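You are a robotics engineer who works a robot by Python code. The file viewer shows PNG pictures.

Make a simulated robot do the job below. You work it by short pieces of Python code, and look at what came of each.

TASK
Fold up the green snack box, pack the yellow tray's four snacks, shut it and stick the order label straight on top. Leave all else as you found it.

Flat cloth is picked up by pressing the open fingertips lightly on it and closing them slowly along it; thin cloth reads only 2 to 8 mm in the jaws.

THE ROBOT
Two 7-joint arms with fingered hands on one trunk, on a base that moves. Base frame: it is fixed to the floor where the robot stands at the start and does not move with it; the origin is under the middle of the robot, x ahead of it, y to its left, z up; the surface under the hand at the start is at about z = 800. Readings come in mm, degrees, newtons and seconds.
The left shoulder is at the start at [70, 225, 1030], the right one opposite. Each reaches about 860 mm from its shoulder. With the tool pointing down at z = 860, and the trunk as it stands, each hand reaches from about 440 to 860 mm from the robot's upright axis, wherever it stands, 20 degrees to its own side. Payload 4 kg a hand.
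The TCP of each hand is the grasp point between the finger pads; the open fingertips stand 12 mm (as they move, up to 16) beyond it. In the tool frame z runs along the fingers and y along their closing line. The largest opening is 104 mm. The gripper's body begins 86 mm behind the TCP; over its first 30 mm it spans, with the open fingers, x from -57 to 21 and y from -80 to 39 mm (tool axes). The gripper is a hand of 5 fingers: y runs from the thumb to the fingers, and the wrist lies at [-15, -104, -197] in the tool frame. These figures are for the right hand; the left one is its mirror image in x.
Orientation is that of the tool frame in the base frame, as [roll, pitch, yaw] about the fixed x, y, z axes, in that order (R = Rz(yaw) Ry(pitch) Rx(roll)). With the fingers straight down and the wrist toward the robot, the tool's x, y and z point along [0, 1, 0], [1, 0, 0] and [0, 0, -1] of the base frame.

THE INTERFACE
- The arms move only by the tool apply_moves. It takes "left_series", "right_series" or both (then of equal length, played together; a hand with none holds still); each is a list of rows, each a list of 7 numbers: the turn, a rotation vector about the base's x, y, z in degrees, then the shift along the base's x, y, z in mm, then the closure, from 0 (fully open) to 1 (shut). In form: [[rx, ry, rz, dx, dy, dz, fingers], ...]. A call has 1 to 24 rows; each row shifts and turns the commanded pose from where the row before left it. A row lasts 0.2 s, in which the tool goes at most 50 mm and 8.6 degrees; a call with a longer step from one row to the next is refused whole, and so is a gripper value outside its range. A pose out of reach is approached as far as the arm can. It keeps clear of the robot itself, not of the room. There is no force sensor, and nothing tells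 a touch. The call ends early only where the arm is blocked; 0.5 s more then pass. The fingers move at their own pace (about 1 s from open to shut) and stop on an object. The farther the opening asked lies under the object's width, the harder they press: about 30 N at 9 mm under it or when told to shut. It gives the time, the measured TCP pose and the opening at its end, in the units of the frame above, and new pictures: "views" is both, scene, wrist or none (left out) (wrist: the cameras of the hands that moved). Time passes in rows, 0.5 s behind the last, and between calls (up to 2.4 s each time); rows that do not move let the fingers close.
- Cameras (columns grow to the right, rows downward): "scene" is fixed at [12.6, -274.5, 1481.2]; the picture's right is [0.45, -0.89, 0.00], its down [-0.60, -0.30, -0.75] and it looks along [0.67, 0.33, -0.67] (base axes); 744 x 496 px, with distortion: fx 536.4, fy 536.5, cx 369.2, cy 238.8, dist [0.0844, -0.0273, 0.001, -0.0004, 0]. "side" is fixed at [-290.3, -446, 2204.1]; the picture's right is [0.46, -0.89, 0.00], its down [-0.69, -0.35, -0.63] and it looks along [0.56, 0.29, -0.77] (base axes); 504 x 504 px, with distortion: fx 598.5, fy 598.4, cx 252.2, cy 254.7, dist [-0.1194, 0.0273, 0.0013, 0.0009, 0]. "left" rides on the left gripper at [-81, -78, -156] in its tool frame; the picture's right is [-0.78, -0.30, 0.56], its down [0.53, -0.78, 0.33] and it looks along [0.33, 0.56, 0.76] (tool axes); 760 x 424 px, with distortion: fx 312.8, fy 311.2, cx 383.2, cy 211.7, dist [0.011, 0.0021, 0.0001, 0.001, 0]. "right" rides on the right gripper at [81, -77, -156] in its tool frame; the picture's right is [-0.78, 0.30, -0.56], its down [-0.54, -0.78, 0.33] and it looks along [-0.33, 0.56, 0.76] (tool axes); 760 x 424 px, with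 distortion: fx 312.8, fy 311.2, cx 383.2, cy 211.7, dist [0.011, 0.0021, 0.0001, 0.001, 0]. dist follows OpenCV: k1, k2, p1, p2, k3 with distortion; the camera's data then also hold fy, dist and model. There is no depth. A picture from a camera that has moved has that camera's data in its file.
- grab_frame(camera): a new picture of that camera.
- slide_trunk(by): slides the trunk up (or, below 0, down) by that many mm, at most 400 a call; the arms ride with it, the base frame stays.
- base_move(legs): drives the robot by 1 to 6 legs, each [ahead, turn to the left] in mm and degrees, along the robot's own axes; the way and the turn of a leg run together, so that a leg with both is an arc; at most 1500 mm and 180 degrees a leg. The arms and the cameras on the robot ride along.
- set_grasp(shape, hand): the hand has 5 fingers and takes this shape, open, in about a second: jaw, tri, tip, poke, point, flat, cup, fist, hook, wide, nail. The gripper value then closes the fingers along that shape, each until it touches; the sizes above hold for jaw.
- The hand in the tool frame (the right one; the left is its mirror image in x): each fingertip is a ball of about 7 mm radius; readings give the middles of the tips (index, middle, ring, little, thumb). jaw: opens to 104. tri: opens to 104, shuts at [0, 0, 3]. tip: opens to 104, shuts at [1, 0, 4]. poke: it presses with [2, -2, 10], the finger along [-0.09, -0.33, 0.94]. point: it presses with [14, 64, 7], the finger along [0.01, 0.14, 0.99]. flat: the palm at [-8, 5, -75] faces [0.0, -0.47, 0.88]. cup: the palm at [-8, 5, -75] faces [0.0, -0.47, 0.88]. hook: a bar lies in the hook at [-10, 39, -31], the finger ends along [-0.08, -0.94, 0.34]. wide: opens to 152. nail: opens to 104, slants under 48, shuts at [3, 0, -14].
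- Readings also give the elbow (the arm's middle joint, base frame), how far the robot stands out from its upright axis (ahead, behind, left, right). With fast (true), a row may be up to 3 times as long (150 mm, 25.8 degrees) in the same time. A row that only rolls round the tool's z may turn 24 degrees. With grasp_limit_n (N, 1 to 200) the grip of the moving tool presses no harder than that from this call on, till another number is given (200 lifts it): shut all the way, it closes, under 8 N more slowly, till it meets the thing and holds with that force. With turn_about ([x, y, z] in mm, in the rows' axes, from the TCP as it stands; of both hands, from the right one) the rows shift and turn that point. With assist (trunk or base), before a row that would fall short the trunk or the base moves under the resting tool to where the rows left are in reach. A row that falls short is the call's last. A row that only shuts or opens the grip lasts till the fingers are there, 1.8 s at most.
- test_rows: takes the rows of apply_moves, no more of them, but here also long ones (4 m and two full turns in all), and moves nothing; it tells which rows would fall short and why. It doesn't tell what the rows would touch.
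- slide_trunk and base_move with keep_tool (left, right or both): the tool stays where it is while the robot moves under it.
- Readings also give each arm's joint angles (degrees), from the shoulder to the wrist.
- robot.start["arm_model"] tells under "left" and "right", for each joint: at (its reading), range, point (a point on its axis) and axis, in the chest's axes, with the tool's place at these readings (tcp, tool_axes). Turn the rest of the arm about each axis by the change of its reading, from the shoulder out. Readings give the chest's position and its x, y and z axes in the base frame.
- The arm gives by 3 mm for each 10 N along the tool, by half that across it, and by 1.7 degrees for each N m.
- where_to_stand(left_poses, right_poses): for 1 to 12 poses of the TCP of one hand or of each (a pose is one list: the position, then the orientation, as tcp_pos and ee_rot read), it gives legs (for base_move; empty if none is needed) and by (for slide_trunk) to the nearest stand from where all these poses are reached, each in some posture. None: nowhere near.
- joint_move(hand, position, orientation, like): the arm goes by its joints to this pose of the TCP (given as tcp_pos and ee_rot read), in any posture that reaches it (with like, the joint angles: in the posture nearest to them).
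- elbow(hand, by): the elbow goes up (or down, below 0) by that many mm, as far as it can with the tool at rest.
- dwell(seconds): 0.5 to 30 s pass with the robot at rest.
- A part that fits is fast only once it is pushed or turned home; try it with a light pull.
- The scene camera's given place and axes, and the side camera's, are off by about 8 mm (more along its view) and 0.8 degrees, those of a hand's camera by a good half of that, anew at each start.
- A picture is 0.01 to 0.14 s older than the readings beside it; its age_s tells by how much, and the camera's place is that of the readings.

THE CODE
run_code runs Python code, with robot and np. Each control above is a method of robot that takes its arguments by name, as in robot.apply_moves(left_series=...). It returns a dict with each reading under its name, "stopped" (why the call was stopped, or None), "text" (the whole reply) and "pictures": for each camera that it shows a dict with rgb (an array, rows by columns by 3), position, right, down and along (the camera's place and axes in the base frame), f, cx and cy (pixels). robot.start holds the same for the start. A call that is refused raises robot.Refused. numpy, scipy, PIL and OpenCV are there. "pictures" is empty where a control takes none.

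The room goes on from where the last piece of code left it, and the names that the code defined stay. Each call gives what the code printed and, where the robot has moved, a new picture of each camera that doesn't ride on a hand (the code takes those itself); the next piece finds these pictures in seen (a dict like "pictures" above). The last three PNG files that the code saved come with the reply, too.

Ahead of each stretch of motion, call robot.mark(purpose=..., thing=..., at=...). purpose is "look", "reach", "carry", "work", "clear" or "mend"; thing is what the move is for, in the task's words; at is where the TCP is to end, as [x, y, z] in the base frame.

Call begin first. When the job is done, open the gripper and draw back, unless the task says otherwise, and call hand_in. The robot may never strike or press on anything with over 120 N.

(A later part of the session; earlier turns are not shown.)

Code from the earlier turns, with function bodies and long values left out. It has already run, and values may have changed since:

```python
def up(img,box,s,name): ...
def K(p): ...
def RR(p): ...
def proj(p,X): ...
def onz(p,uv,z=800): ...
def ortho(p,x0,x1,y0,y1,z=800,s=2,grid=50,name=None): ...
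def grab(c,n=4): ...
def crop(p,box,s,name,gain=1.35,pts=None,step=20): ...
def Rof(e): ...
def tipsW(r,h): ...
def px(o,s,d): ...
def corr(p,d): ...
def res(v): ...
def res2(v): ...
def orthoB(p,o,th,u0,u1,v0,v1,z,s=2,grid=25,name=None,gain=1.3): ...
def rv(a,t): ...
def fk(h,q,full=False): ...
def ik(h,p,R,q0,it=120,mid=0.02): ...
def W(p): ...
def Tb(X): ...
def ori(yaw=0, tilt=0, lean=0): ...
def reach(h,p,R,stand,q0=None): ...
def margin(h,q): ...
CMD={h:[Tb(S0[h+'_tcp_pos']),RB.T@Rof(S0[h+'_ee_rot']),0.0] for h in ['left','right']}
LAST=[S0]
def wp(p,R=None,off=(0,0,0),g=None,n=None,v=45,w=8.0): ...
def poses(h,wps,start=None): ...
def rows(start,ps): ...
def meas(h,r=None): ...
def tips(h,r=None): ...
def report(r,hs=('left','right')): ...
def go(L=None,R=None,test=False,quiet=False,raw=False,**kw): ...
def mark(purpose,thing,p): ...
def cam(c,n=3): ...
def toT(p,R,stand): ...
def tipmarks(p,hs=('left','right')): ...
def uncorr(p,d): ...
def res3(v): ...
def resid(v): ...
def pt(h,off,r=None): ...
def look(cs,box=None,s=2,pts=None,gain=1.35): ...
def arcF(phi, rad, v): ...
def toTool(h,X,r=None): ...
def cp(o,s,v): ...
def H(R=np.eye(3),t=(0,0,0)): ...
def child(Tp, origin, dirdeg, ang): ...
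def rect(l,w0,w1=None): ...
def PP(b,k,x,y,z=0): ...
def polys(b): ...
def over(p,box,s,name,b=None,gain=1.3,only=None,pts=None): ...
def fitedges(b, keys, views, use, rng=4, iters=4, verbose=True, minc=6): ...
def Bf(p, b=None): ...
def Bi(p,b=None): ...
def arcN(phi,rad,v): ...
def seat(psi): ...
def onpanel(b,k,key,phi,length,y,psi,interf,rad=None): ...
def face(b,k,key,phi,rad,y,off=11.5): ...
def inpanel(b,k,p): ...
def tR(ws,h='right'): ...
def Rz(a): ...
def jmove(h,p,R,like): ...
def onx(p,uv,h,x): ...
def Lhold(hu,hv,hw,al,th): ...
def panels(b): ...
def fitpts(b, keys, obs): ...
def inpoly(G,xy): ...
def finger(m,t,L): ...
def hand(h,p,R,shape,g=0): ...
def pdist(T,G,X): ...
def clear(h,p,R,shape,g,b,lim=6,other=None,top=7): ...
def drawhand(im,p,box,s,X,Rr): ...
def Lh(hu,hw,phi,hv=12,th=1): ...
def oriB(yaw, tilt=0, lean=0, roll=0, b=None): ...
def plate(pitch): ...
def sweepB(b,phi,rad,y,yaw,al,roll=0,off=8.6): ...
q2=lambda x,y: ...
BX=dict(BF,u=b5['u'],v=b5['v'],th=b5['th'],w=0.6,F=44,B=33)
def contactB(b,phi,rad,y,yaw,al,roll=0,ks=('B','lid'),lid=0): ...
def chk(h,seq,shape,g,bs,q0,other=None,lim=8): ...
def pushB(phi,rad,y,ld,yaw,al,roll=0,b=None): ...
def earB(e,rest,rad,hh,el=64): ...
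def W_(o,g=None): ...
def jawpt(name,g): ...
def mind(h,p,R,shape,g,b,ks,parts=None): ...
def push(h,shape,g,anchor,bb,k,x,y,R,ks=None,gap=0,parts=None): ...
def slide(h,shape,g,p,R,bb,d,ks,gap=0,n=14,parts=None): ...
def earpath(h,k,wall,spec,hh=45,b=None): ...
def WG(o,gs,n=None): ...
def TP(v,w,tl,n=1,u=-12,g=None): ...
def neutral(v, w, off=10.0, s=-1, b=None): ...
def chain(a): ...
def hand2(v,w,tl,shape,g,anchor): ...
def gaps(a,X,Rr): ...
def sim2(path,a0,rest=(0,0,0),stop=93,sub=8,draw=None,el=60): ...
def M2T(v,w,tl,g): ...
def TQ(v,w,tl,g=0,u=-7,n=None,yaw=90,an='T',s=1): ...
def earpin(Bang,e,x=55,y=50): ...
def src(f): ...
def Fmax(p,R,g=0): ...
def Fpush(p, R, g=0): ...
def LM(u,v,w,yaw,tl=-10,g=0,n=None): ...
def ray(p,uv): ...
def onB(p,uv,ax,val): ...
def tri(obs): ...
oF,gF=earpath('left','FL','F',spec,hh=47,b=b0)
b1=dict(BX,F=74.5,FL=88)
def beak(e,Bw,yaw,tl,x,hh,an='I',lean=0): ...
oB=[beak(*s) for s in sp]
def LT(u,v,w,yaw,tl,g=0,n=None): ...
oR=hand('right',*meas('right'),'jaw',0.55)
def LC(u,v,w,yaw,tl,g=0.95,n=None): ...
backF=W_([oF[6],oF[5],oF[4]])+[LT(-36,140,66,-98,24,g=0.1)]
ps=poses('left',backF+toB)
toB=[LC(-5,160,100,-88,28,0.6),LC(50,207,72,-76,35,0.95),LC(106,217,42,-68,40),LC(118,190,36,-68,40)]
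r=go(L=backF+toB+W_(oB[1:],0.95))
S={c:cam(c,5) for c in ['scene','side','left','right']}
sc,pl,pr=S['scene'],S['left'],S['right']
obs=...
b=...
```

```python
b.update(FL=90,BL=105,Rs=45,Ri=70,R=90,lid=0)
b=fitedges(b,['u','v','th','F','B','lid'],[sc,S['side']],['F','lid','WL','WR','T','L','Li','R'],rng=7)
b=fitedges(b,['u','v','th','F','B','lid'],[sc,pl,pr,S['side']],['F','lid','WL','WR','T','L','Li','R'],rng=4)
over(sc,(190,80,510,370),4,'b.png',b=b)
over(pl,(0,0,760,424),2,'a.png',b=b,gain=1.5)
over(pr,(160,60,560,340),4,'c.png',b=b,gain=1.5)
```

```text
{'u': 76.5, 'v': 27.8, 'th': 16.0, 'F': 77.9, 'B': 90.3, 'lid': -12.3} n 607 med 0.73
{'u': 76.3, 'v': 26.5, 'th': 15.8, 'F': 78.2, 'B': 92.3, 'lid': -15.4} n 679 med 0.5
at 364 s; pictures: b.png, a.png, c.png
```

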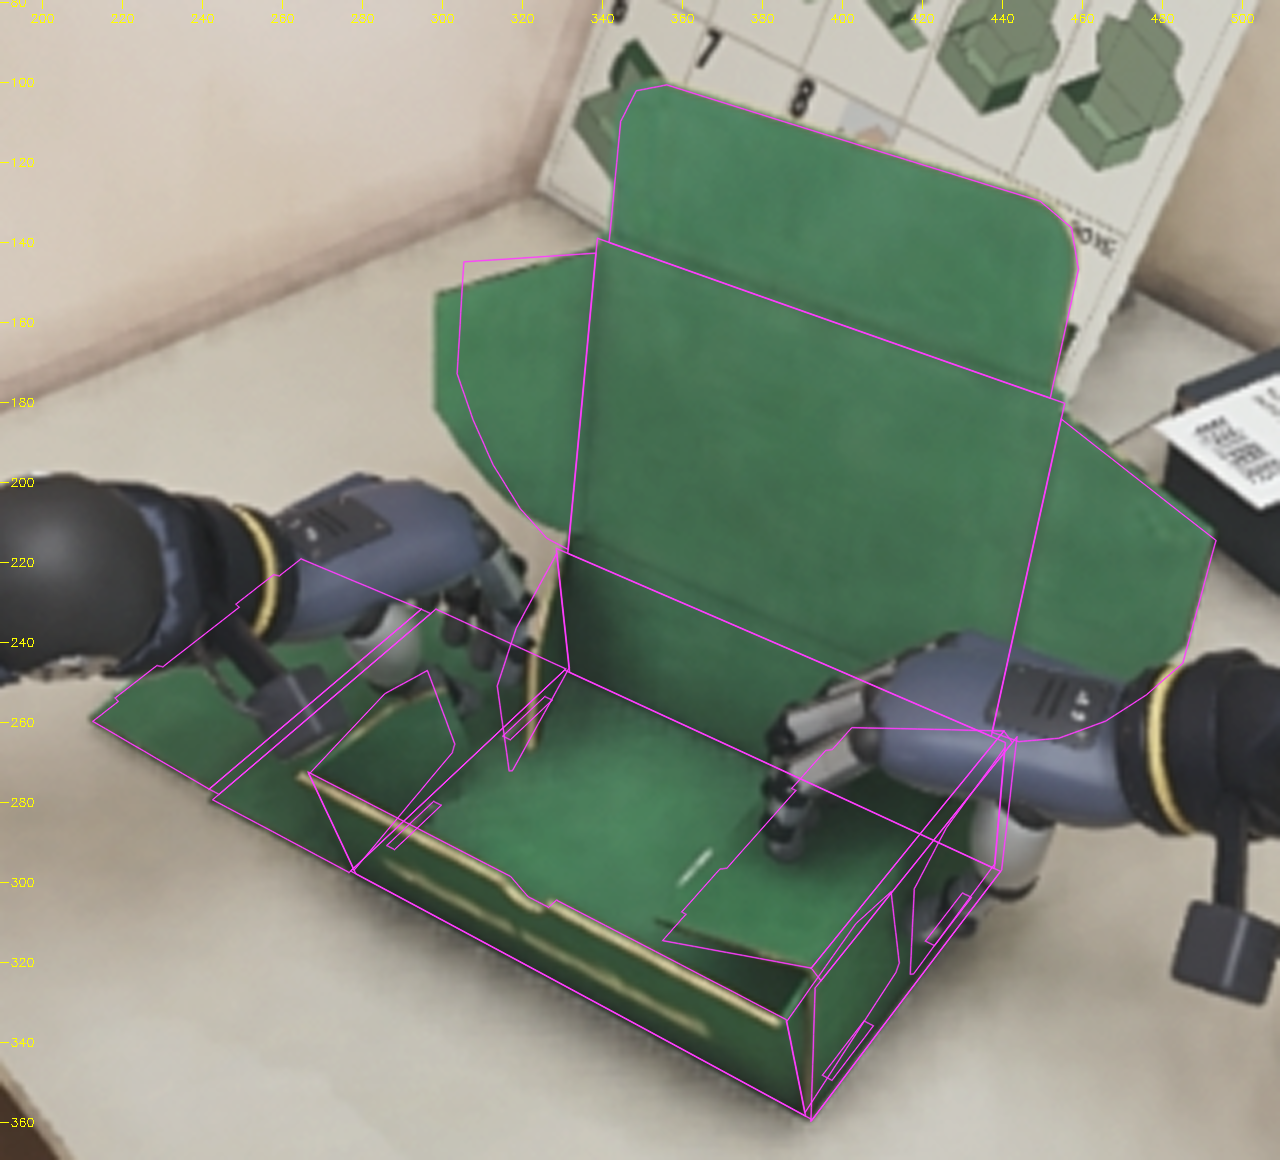

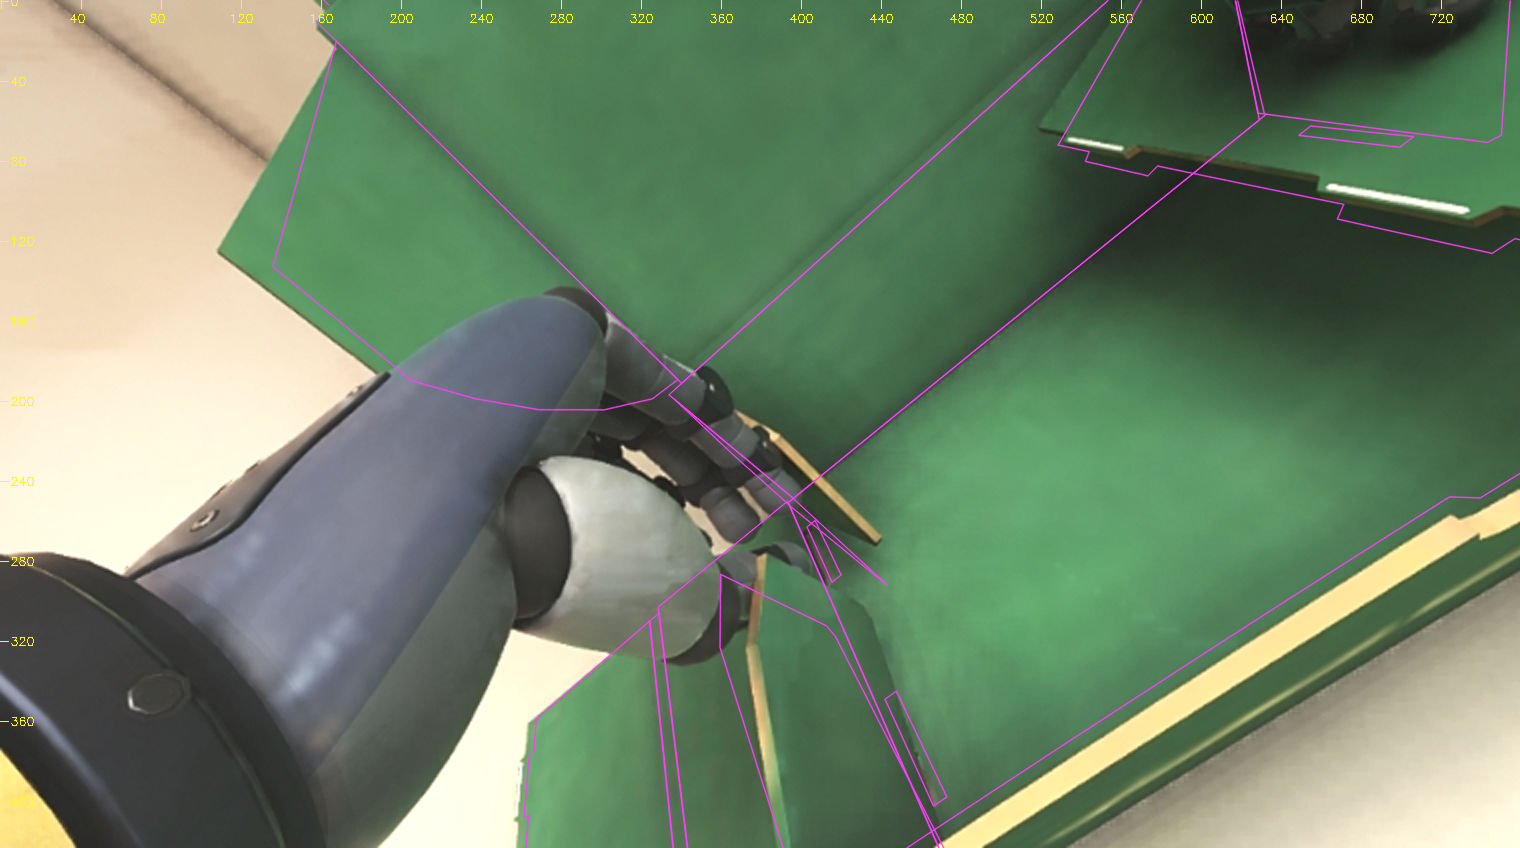

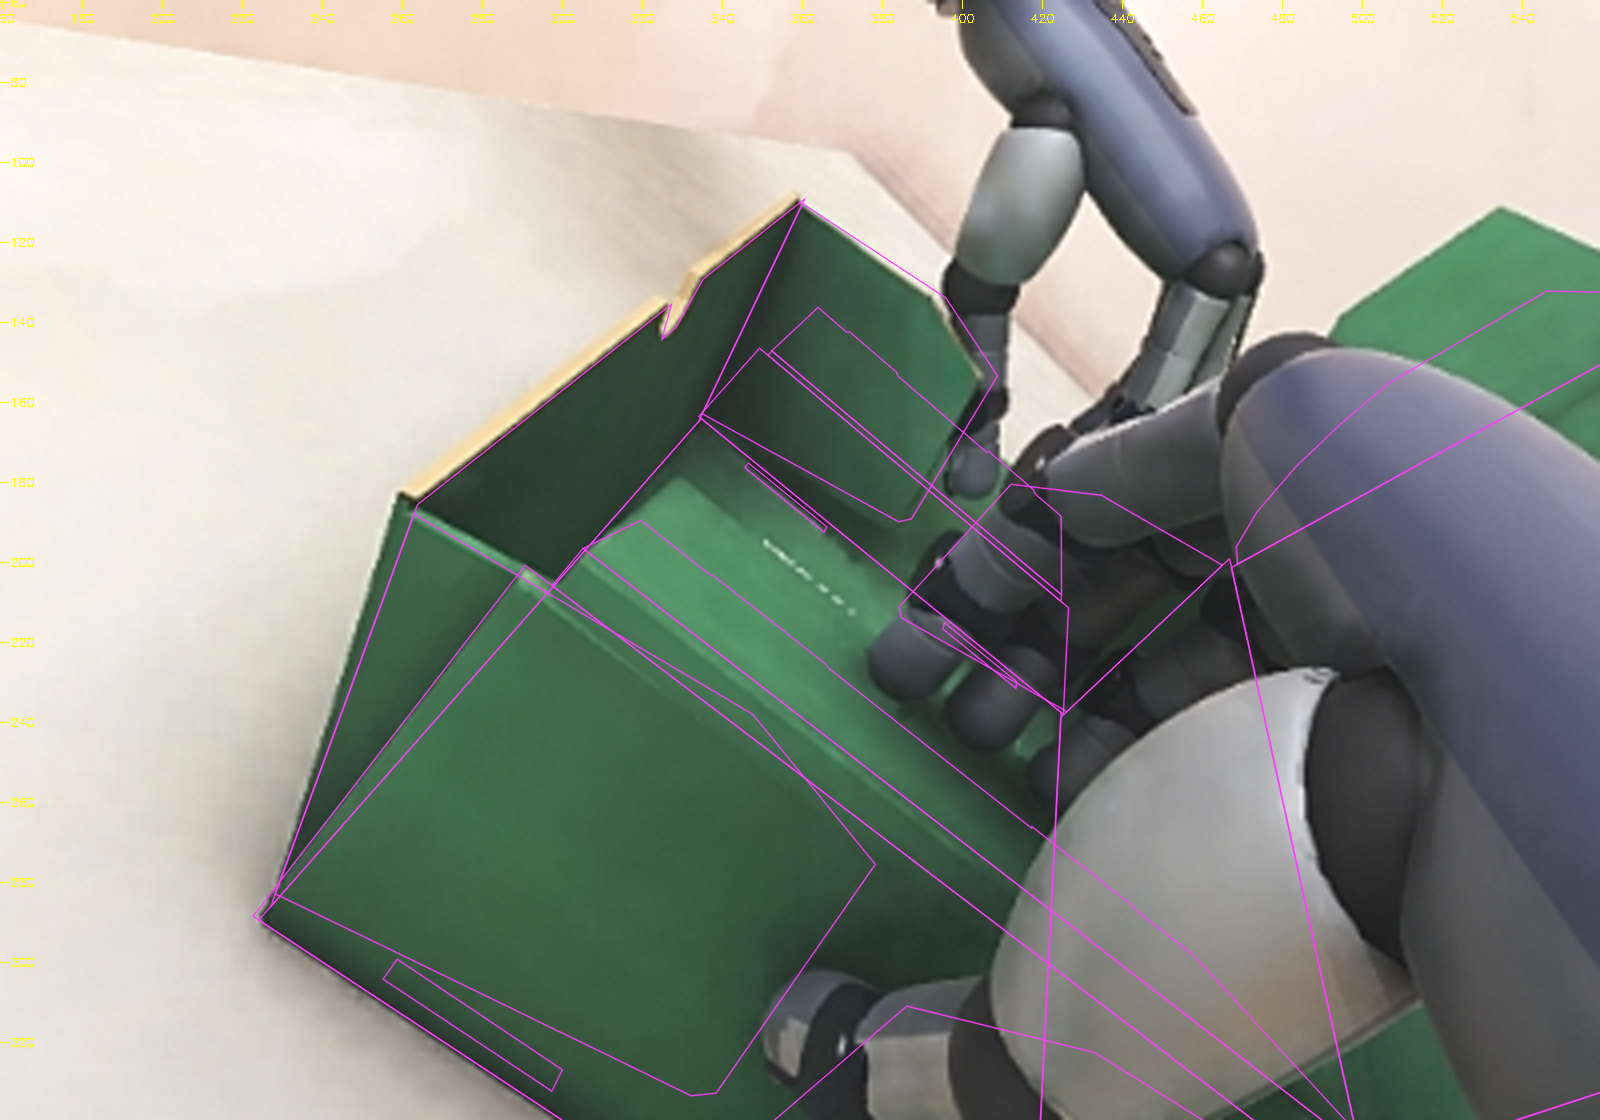

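```python
b.update(B=84,lid=-4,WL=15,FL=98,BL=118,F=77,Ri=62)
b=fitedges(b,['u','v','th','F','B','lid','WL','WR','T'],[sc,pl,pr,S['side']],['F','lid','WL','WR','T','L','Li','R'],rng=4)
b=fitpts(b,['FL'],[(pl,'FL',73,60,(381,277.5)),(pl,'FL',48.5,72.5,(375,322)),(pr,'FL',73,60,(404.5,153.5)),(pr,'FL',48.5,72.5,(393,134)),(sc,'FL',73,60,(300.5,251))])
b=fitpts(b,['BL','B'],[(pl,'BL',73,-6,(439,270)),(pl,'BL',73,-60,(388,218)),(sc,'BL',73,-6,(322,266)),(sc,'BL',73,-60,(322.5,242)),(sc,'B',78.5,114.5,(332,213))])
b=fitpts(b,['R','Rs','Ri'],[(pl,'Ri',76,71,(519.5,64)),(sc,'Ri',76,-71,(353.5,309.5)),(pr,'Ri',76,-71,(329,179)),(pr,'R',80,-78,(290.5,203)),(sc,'R',80,-78,(392,325)),(pr,'Ri',0,-74,(305.5,198))])
over(sc,(190,80,510,370),4,'b.png',b=b)
over(pl,(0,0,760,424),2,'a.png',b=b,gain=1.5)
over(pr,(160,60,560,340),4,'c.png',b=b,gain=1.5)
print({k:round(float(x),1) for k,x in b.items()})
print(Bi(tips('right'),b).round(1),Bi(tips('left'),b).round(1))
```

```text
{'u': 75.9, 'v': 27.6, 'th': 15.8, 'F': 78.4, 'B': 81.6, 'lid': -1.0, 'WL': 38.0, 'WR': 4.9, 'T': 2.7} n 744 med 0.38
{'FL': 101.1} 8.4
{'BL': 113.2, 'B': 81.2} 1.2
{'R': 88.8, 'Rs': 46.7, 'Ri': 61.7} 1.9
{'u': 75.9, 'v': 27.6, 'th': 15.8, 'F': 78.4, 'B': 81.2, 'FL': 101.1, 'FR': 90.0, 'BL': 113.2, 'BR': 90.0, 'L': 0.0, 'R': 88.8, 'Ls': 0.0, 'Rs': 46.7, 'Li': 0.0, 'Ri': 61.7, 'lid': -1.0, 'WL': 38.0, 'WR': 4.9, 'T': 2.7, 'pitch': 0.0, 'roll': 0.0, 'w': 1.2}
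[[ -23.5  -72.4   79.6]
 [  -6.4  -70.3   79.7]
 [  10.6  -72.6   81.5]
 [  26.4  -73.2   93.7]
 [  -8.5 -125.1   55.1]] [[ 15.9  97.   55.4]
 [ 17.9 113.8  55.5]
 [ 20.1 130.   58.4]
 [ 20.6 146.7  70.9]
 [ -4.1 107.4  48.4]]
at 364 s; pictures: b.png, a.png, c.png
```

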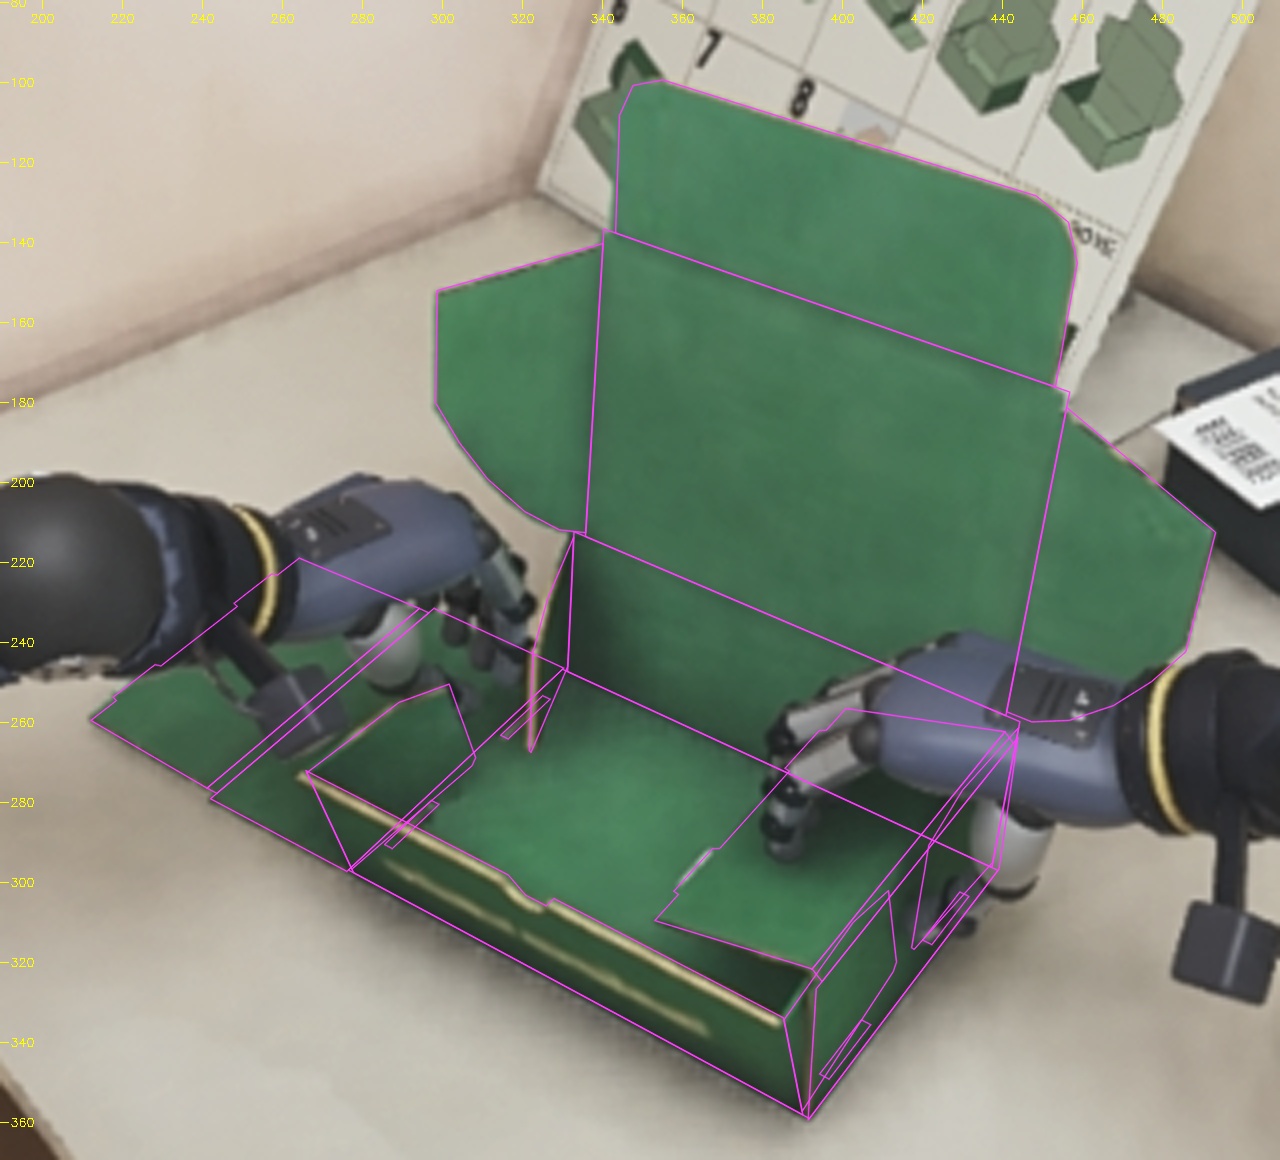

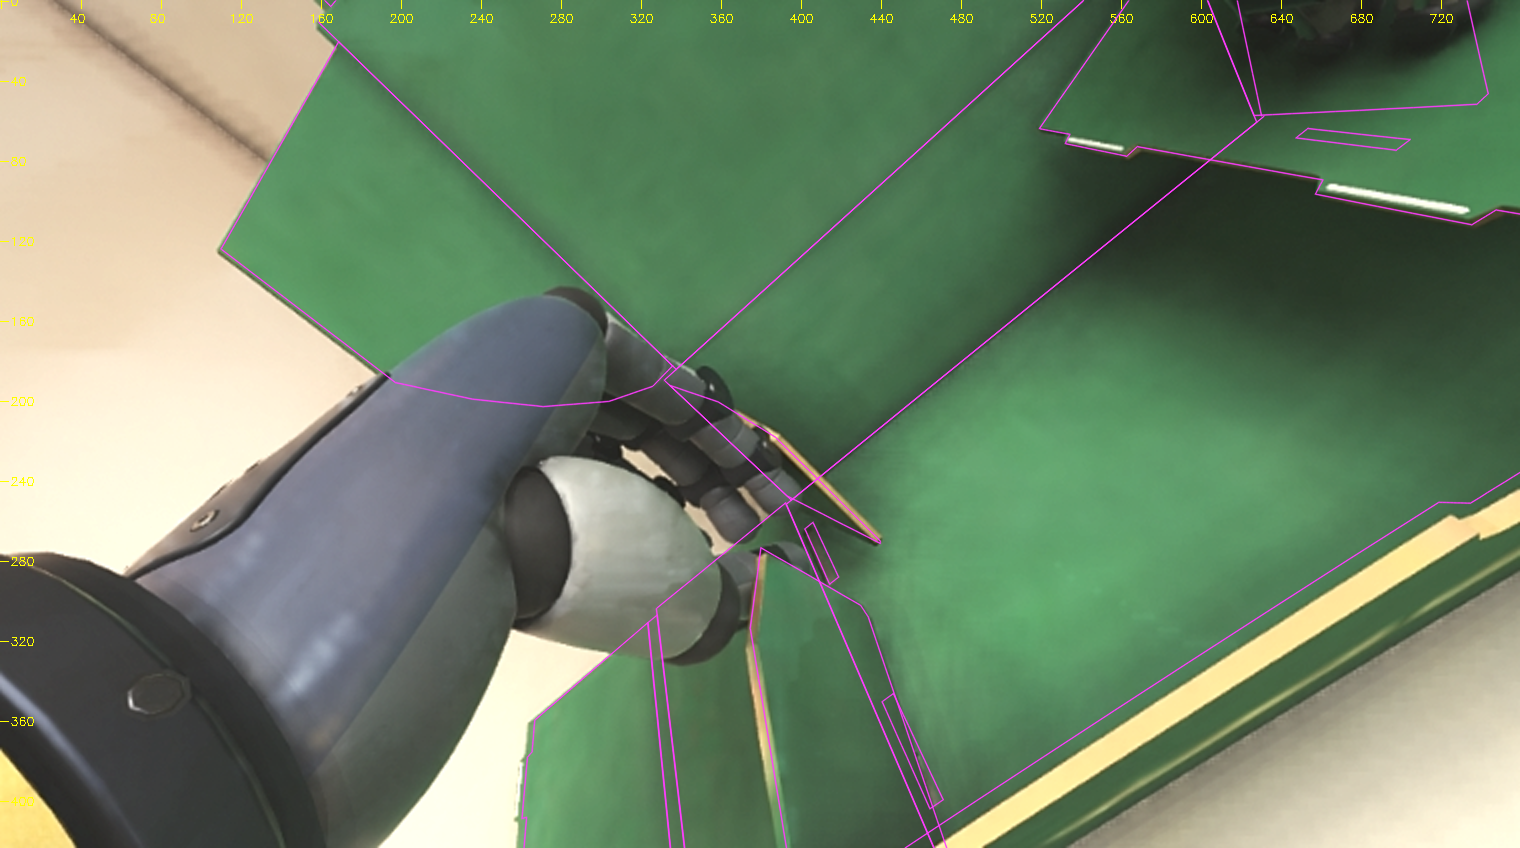

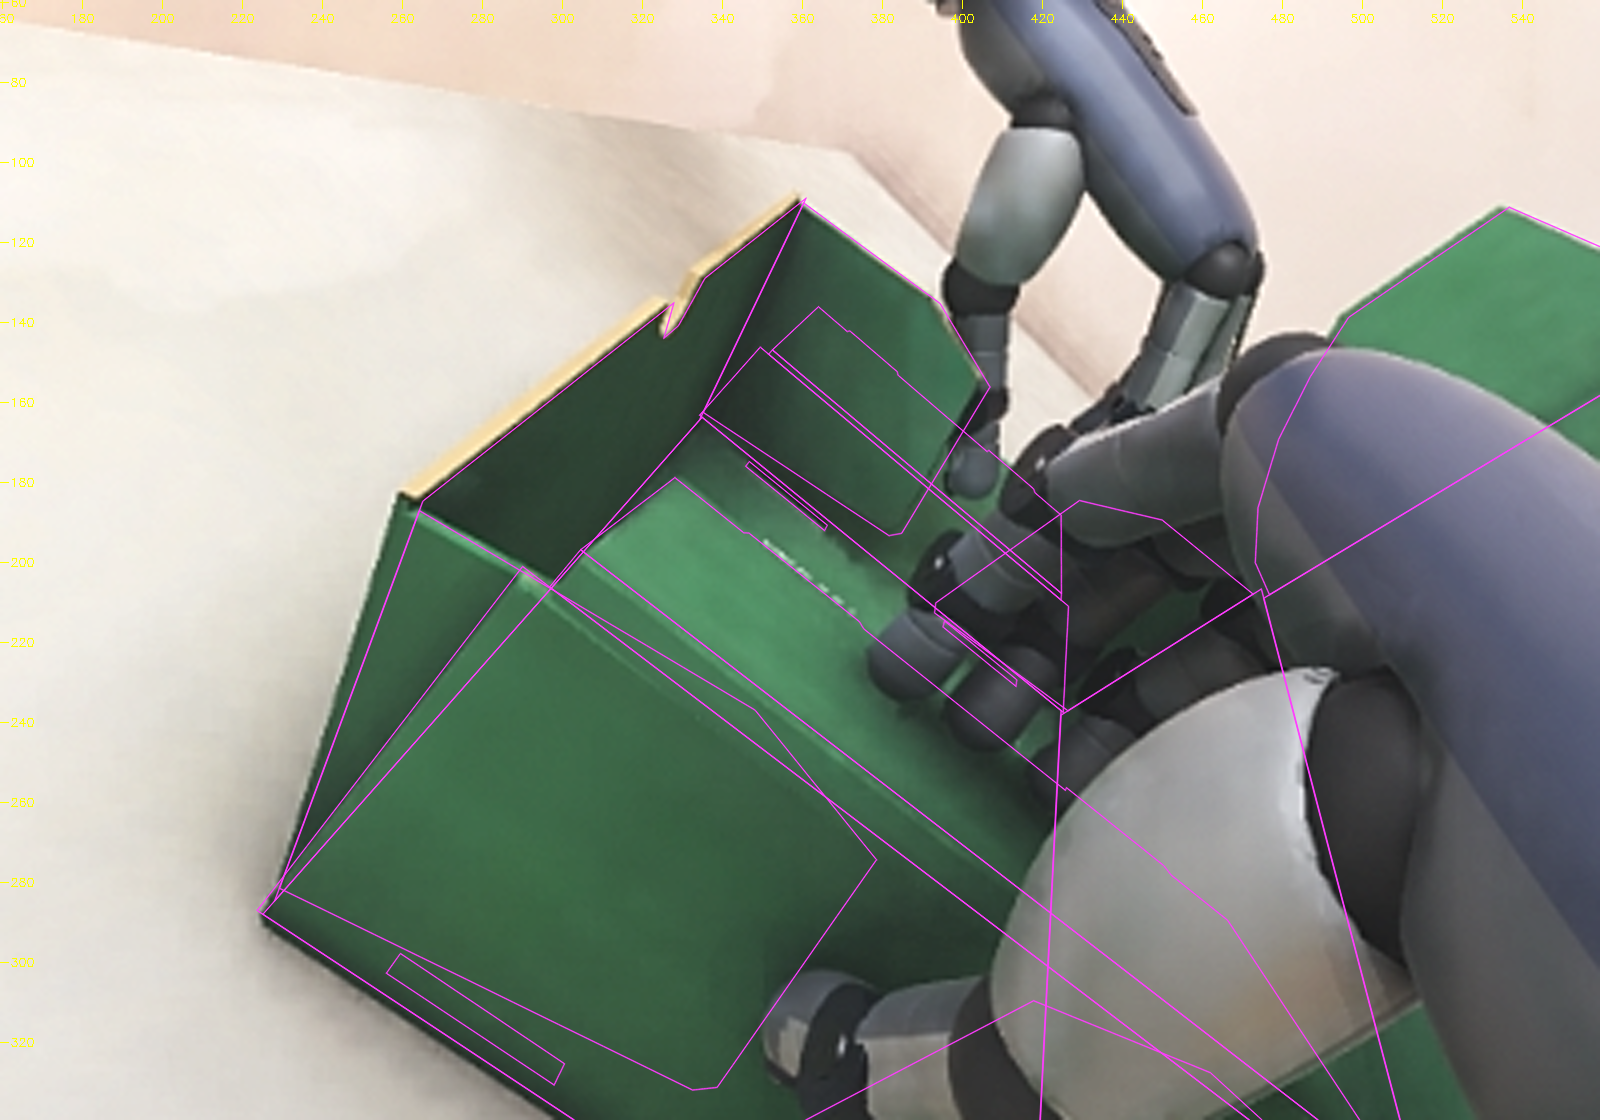

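```python
BX.update(b); BX.update(F=77.7,FL=98)
t=Bi(CMD['right'][0]+CMD['right'][1]@jawpt('T',0.55)); print(t)
mark('work','green snack box right inner wall (roll over)',Bf((-8,-96,62)))
r=go(R=[TQ(t[1]-0.5,t[2]-1,20,0.55,u=t[0],yaw=96,n=1),TQ(t[1]-1,t[2]-2,15,0.55,u=t[0],yaw=93,n=1)])
print(Bi(tips('right')).round(1))
def state(views=('scene','side','left','right'),keys=('u','v','th','F','B','lid'),use=('F','lid','WL','WR','T','L','Li','R'),rng=4,b=None):
    global S
    S={c:cam(c) for c in views}
    return fitedges(b or BX,list(keys),list(S.values()),list(use),rng=rng)
b=state()
b=fitedges(dict(b,Ri=72),['Ri'],[S['left']],['Ri'],rng=12,minc=2)
over(S['scene'],(190,80,510,370),4,'b.png',b=b)
over(S['left'],(0,0,760,424),2,'a.png',b=b,gain=1.5)
over(S['right'],(160,60,560,340),4,'c.png',b=b,gain=1.5)
```

```text
[ -10.88767369 -121.04044576   56.310548  ]
t365.2 right tcp [ 89.3 -66.5  70.8] err [ 0.2 -1.6  6. ] rot [ 0.9 -0.1  0. ] w 45.2 q [57, 40, -62, 91, 104, -57, -52] elb [  11. -485.  210.] chest 1151.3
    tips [[74.9, -42.4, 74.1], [90.6, -37.0, 75.4], [100.4, -97.4, 58.8]] tool [[5.9, 27.3, 4.3], [-10.7, 27.7, 3.1], [-0.5, -34.9, 2.6]]
[[ -20.   -67.1   74.1]
 [  -3.4  -66.2   75.4]
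 [  13.7  -71.9   77.1]
 [  29.3  -72.6   89.6]
 [ -10.3 -127.    58.8]]
{'u': 76.4, 'v': 27.7, 'th': 15.8, 'F': 77.9, 'B': 81.5, 'lid': -0.7} n 811 med 0.49
{'Ri': 65.0} n 28 med 2.27
at 365 s; pictures: scene, side, b.png, a.png, c.png
```

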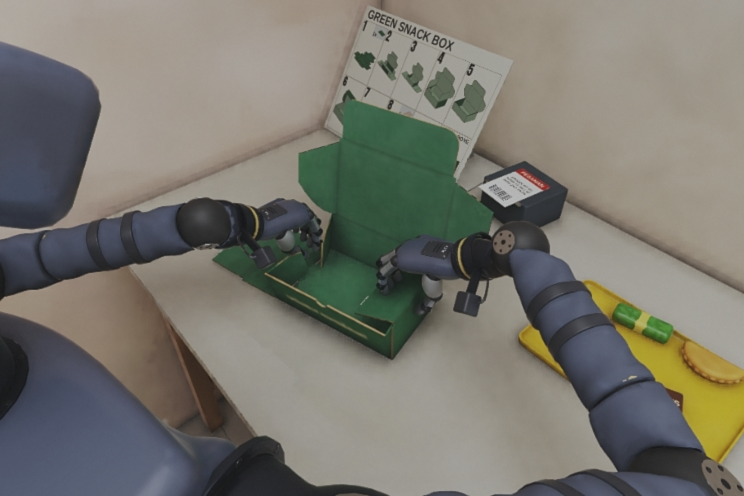

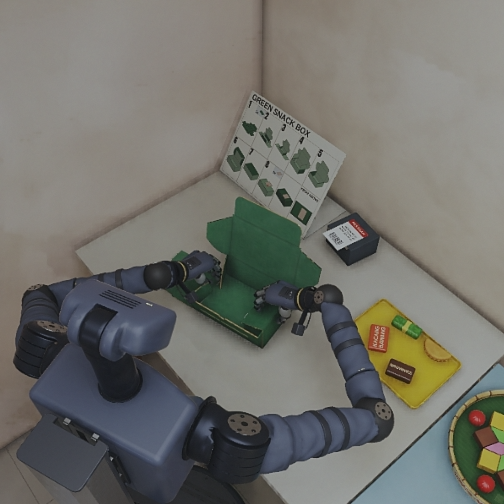

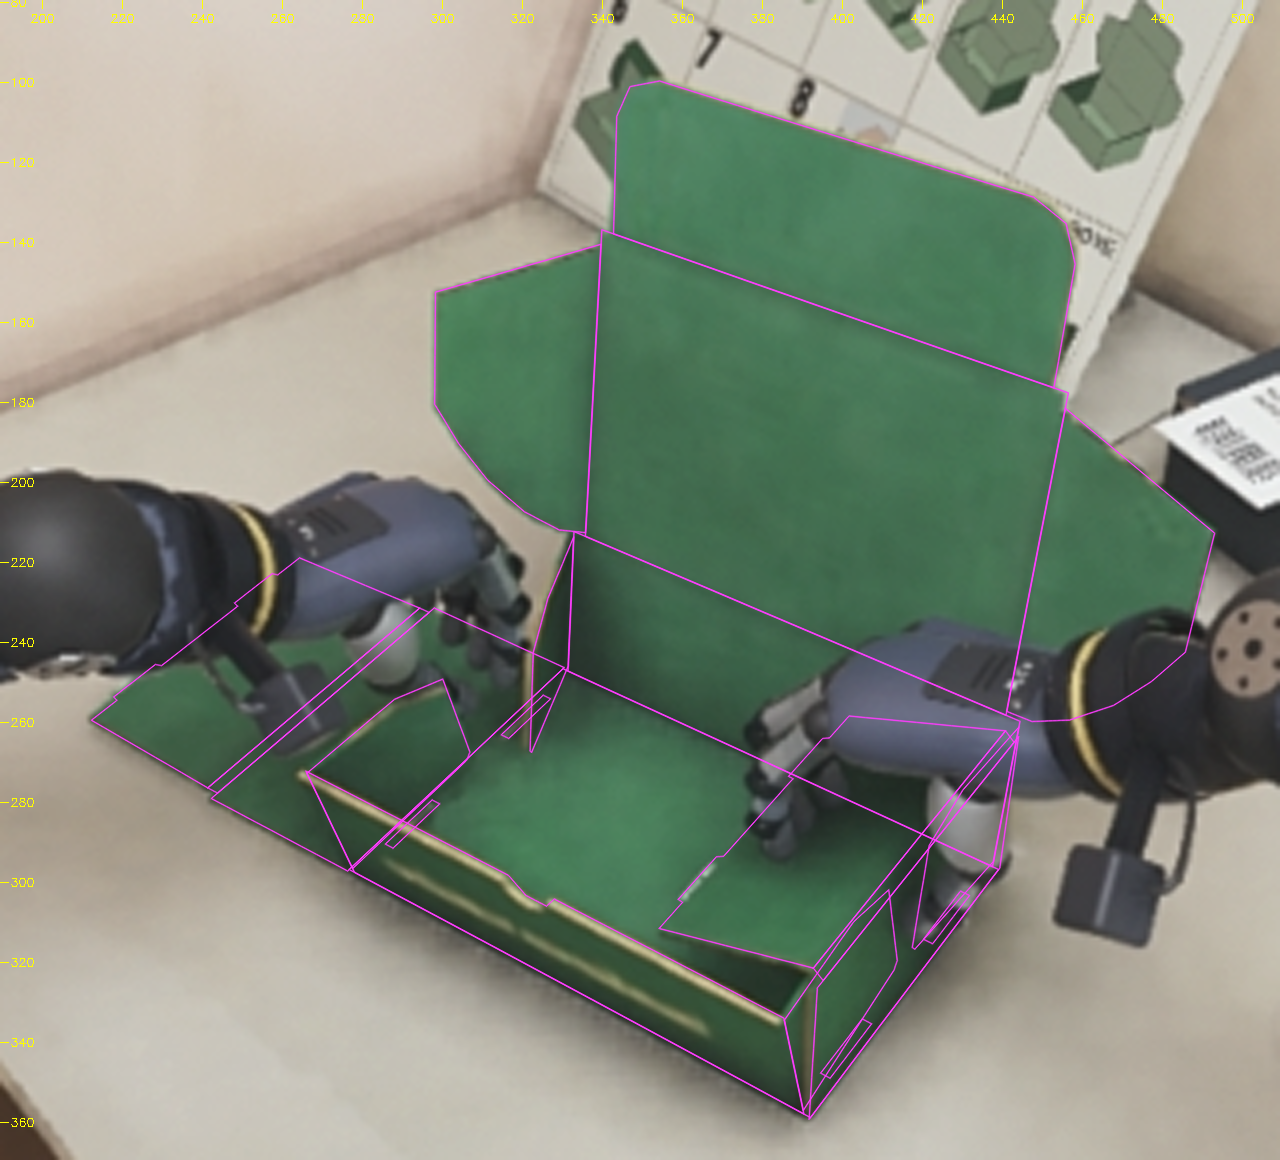

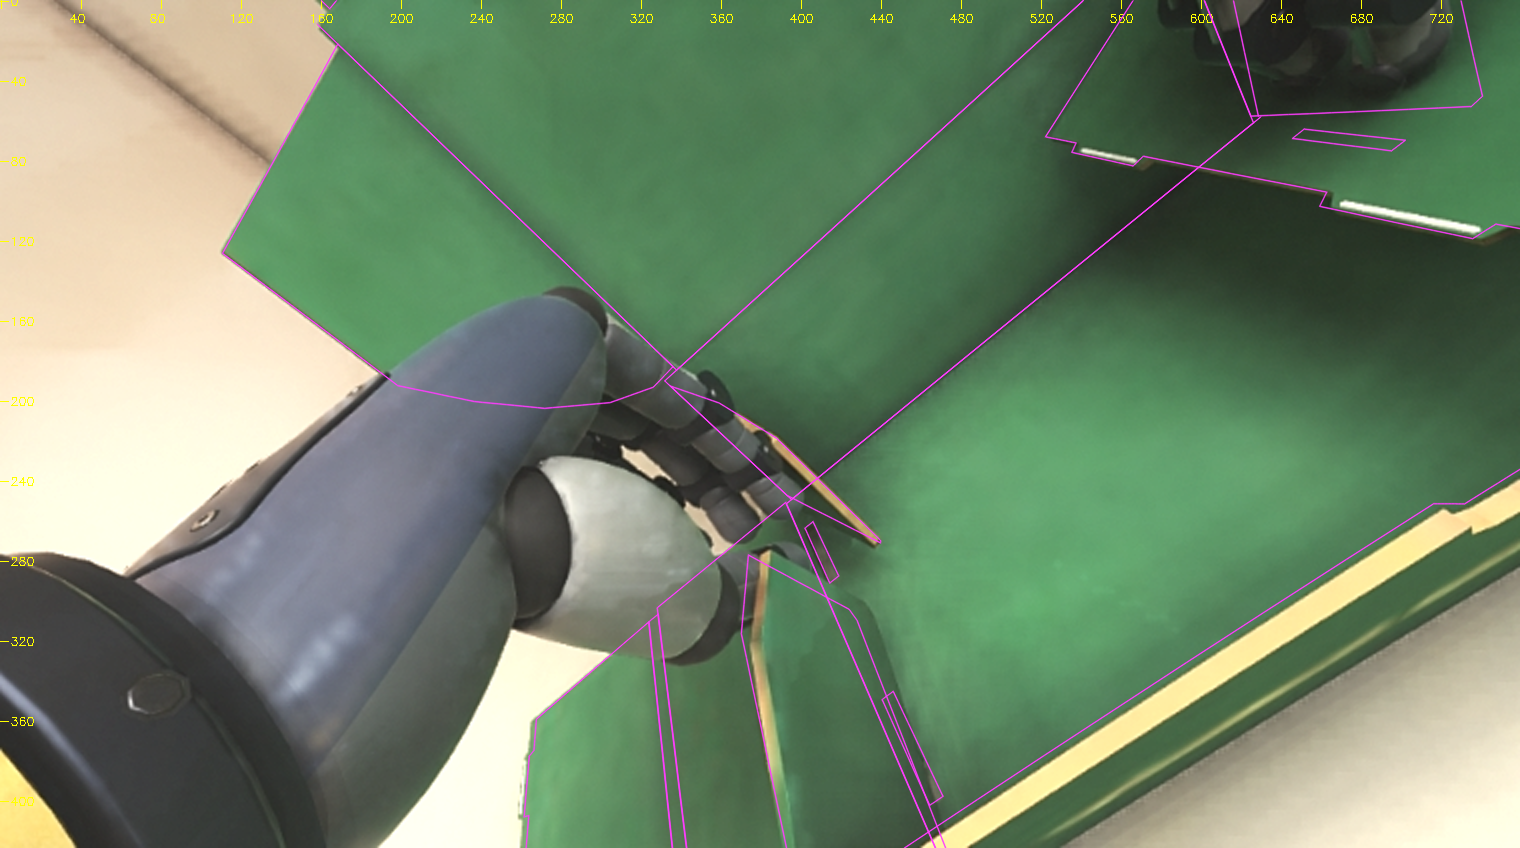

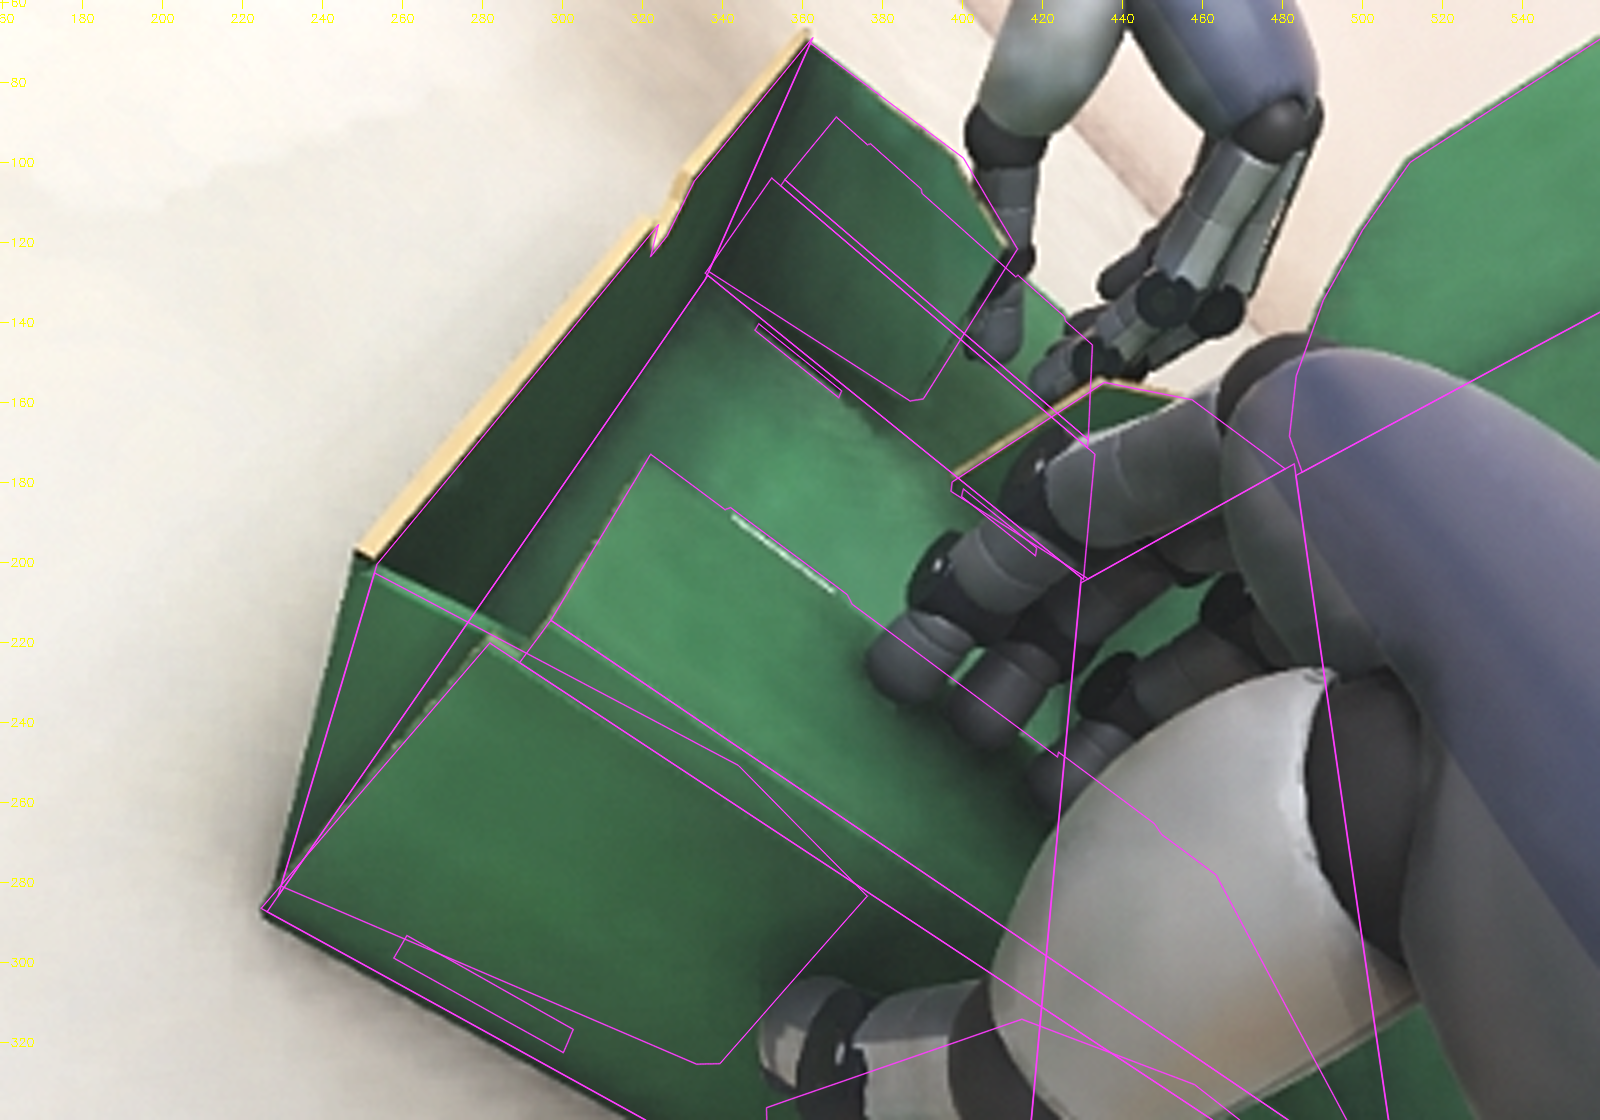

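```python
BX.update(u=76.2,v=27.6,th=15.8,F=77.3,B=81.4,lid=-0.7,Ri=65)
oR=hand('right',*meas('right'),'jaw',0.55)
c0=Bi(CMD['left'][0]); print(c0)
relL=[wp(Bf(c0+[-4,28,2]),None,n=1),wp(Bf(c0+[-6,56,10]),oriB(-13,15),n=1),wp(Bf(c0+[-20,62,50]),oriB(-16,7),g=0.75,n=1)]
toF=[LC(-45,120,120,-20,-1,0.4),LC(-75,60,118,-24,-8,0.05),LM(-32,8,66,-27,-11)]
down=[LM(-32,8,14,-27,-11),LM(-32,8,0,-27,-11,n=2)]
ps=poses('left',relL+toF+down)
chk('left',[(p,R) for p,R,g in ps],'jaw',[g for p,R,g in ps],[dict(BX,FL=90,BL=85),dict(BX,FL=90,BL=60)]+[dict(BX,FL=90,BL=58)]*len(ps),LAST[0]['left_joint angles'],other=oR,lim=14)
ps2=poses('left',[LM(-32,8,9,-58,-9)],start=ps[-1])
chk('left',[(p,R) for p,R,g in ps2],'jaw',0,[dict(BX,F=f,FL=90,BL=58) for f in (77,78,83,89)],LAST[0]['left_joint angles'],other=oR,lim=14)
```

```text
[  6.00460473 106.41557111  55.05907343]
[  2. 134.  57.] q [39, 48, -54, 114, 22, -52, 46] 0.0 0.0 index/BL:-5 indextip/BL:-5 middle/BL:12 middletip/BL:12 thenar/FL:13 thumbtip/FL:14
[  0. 162.  65.] q [45, 52, -55, 112, 35, -52, 38] 0.0 0.0 indextip/BL:4 index/BL:6 middle/BL:9 middletip/BL:9
[-14. 168. 105.] q [54, 54, -56, 112, 52, -62, 30] 0.0 0.0 
[-29. 144. 113.] q [57, 51, -57, 114, 54, -68, 31] 0.0 0.0 
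[-45. 120. 120.] q [60, 48, -58, 115, 56, -75, 32] 0.0 0.0 
[-60.  90. 119.] q [62, 43, -60, 116, 57, -80, 34] 0.0 0.0 
[-75.  60. 118.] q [63, 39, -62, 116, 58, -85, 36] 0.0 0.0 
[-81.  42. 100.] q [62, 36, -64, 115, 56, -85, 37] 0.0 0.0 
[-88.  24.  81.] q [61, 33, -66, 114, 55, -85, 37] 0.0 0.0 
[-88.  24.  55.] q [59, 34, -68, 113, 52, -82, 37] 0.0 0.0 
[-88.  24.  29.] q [56, 34, -69, 112, 49, -79, 36] 0.0 0.0 middletip/base:4 indextip/base:5 middletip/table:7 ringtip/base:8 indextip/table:8 ringtip/table:11
[-88.  24.  22.] q [56, 34, -70, 111, 48, -78, 36] 0.1 0.0 middletip/base:-3 indextip/base:-2 middletip/table:0 ringtip/base:1 indextip/table:1 ringtip/table:4 thenar/F:11
[-88.  24.  15.] q [55, 34, -70, 111, 48, -77, 36] 0.1 0.0 indextip/base:-7 middletip/table:-7 middletip/base:-6 ringtip/base:-6 indextip/table:-6 ringtip/table:-3 middle/base:5
[-85.  32.  17.] q [54, 35, -68, 110, 52, -75, 25] 0.0 0.0 middletip/base:-8 indextip/base:-7 middletip/table:-5 ringtip/base:-4 indextip/table:-4 ringtip/table:-1 thenar/F:5
[-82.  39.  19.] q [55, 36, -68, 108, 57, -72, 15] 0.0 0.0 middletip/base:-6 indextip/base:-5 middletip/table:-3 ringtip/base:-2 indextip/table:-2 ringtip/table:1 thenar/F:2
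[-77.  45.  20.] q [56, 37, -68, 106, 63, -70, 4] 0.0 0.0 middletip/base:-3 indextip/base:-2 ringtip/base:0 middletip/table:0 indextip/table:1 thenar/F:2 ringtip/table:3
[-72.  51.  22.] q [57, 38, -68, 103, 69, -69, -7] 0.0 0.0 middletip/base:-1 indextip/base:0 thenar/F:2 middletip/table:2 ringtip/base:3 indextip/table:3 thumb/F:5
at 365 s; pictures: none, as the robot has not moved
```

```python
mark('mend','green snack box front wall (hold upright, base pressed)',Bf((-72,51,12)))
r=go(L=relL+toF)
report(r,('right',))
b=state(b=dict(BX,FL=90,BL=60))
over(S['scene'],(190,80,510,370),4,'b.png',b=b)
over(S['right'],(160,20,560,300),4,'c.png',b=b,gain=1.5)
```

```text
t367.6 left tcp [-16.8  27.7  82.3] err [-1.8  0.8  1.1] rot [ 0.2 -0.1 -0.1] w 100.9 q [60, 33, -66, 115, 54, -86, 37] elb [-279.  274.  214.] chest 1152.4
    tips [[37.3, 10.9, 68.0], [42.0, 27.3, 66.6], [-74.6, 38.8, 91.8]] tool [[-5.9, 58.0, 3.4], [11.1, 59.6, 4.5], [-0.4, -59.6, 1.8]]
t367.6 right tcp [ 90.3 -64.4  69.3] err [1.2 0.5 4.5] rot [ 0.9 -0.1  0. ] w 45.2 q [57, 40, -62, 90, 104, -57, -53] elb [  14. -487.  214.] chest 1152.4
    tips [[75.8, -40.3, 72.6], [90.9, -34.4, 73.4], [100.1, -94.9, 57.0]] tool [[5.9, 27.3, 4.3], [-10.3, 28.2, 3.8], [0.6, -34.1, 3.1]]
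{'u': 75.9, 'v': 27.5, 'th': 15.8, 'F': 78.5, 'B': 81.1, 'lid': -0.4} n 818 med 0.5
at 368 s; pictures: scene, side, b.png, c.png
```

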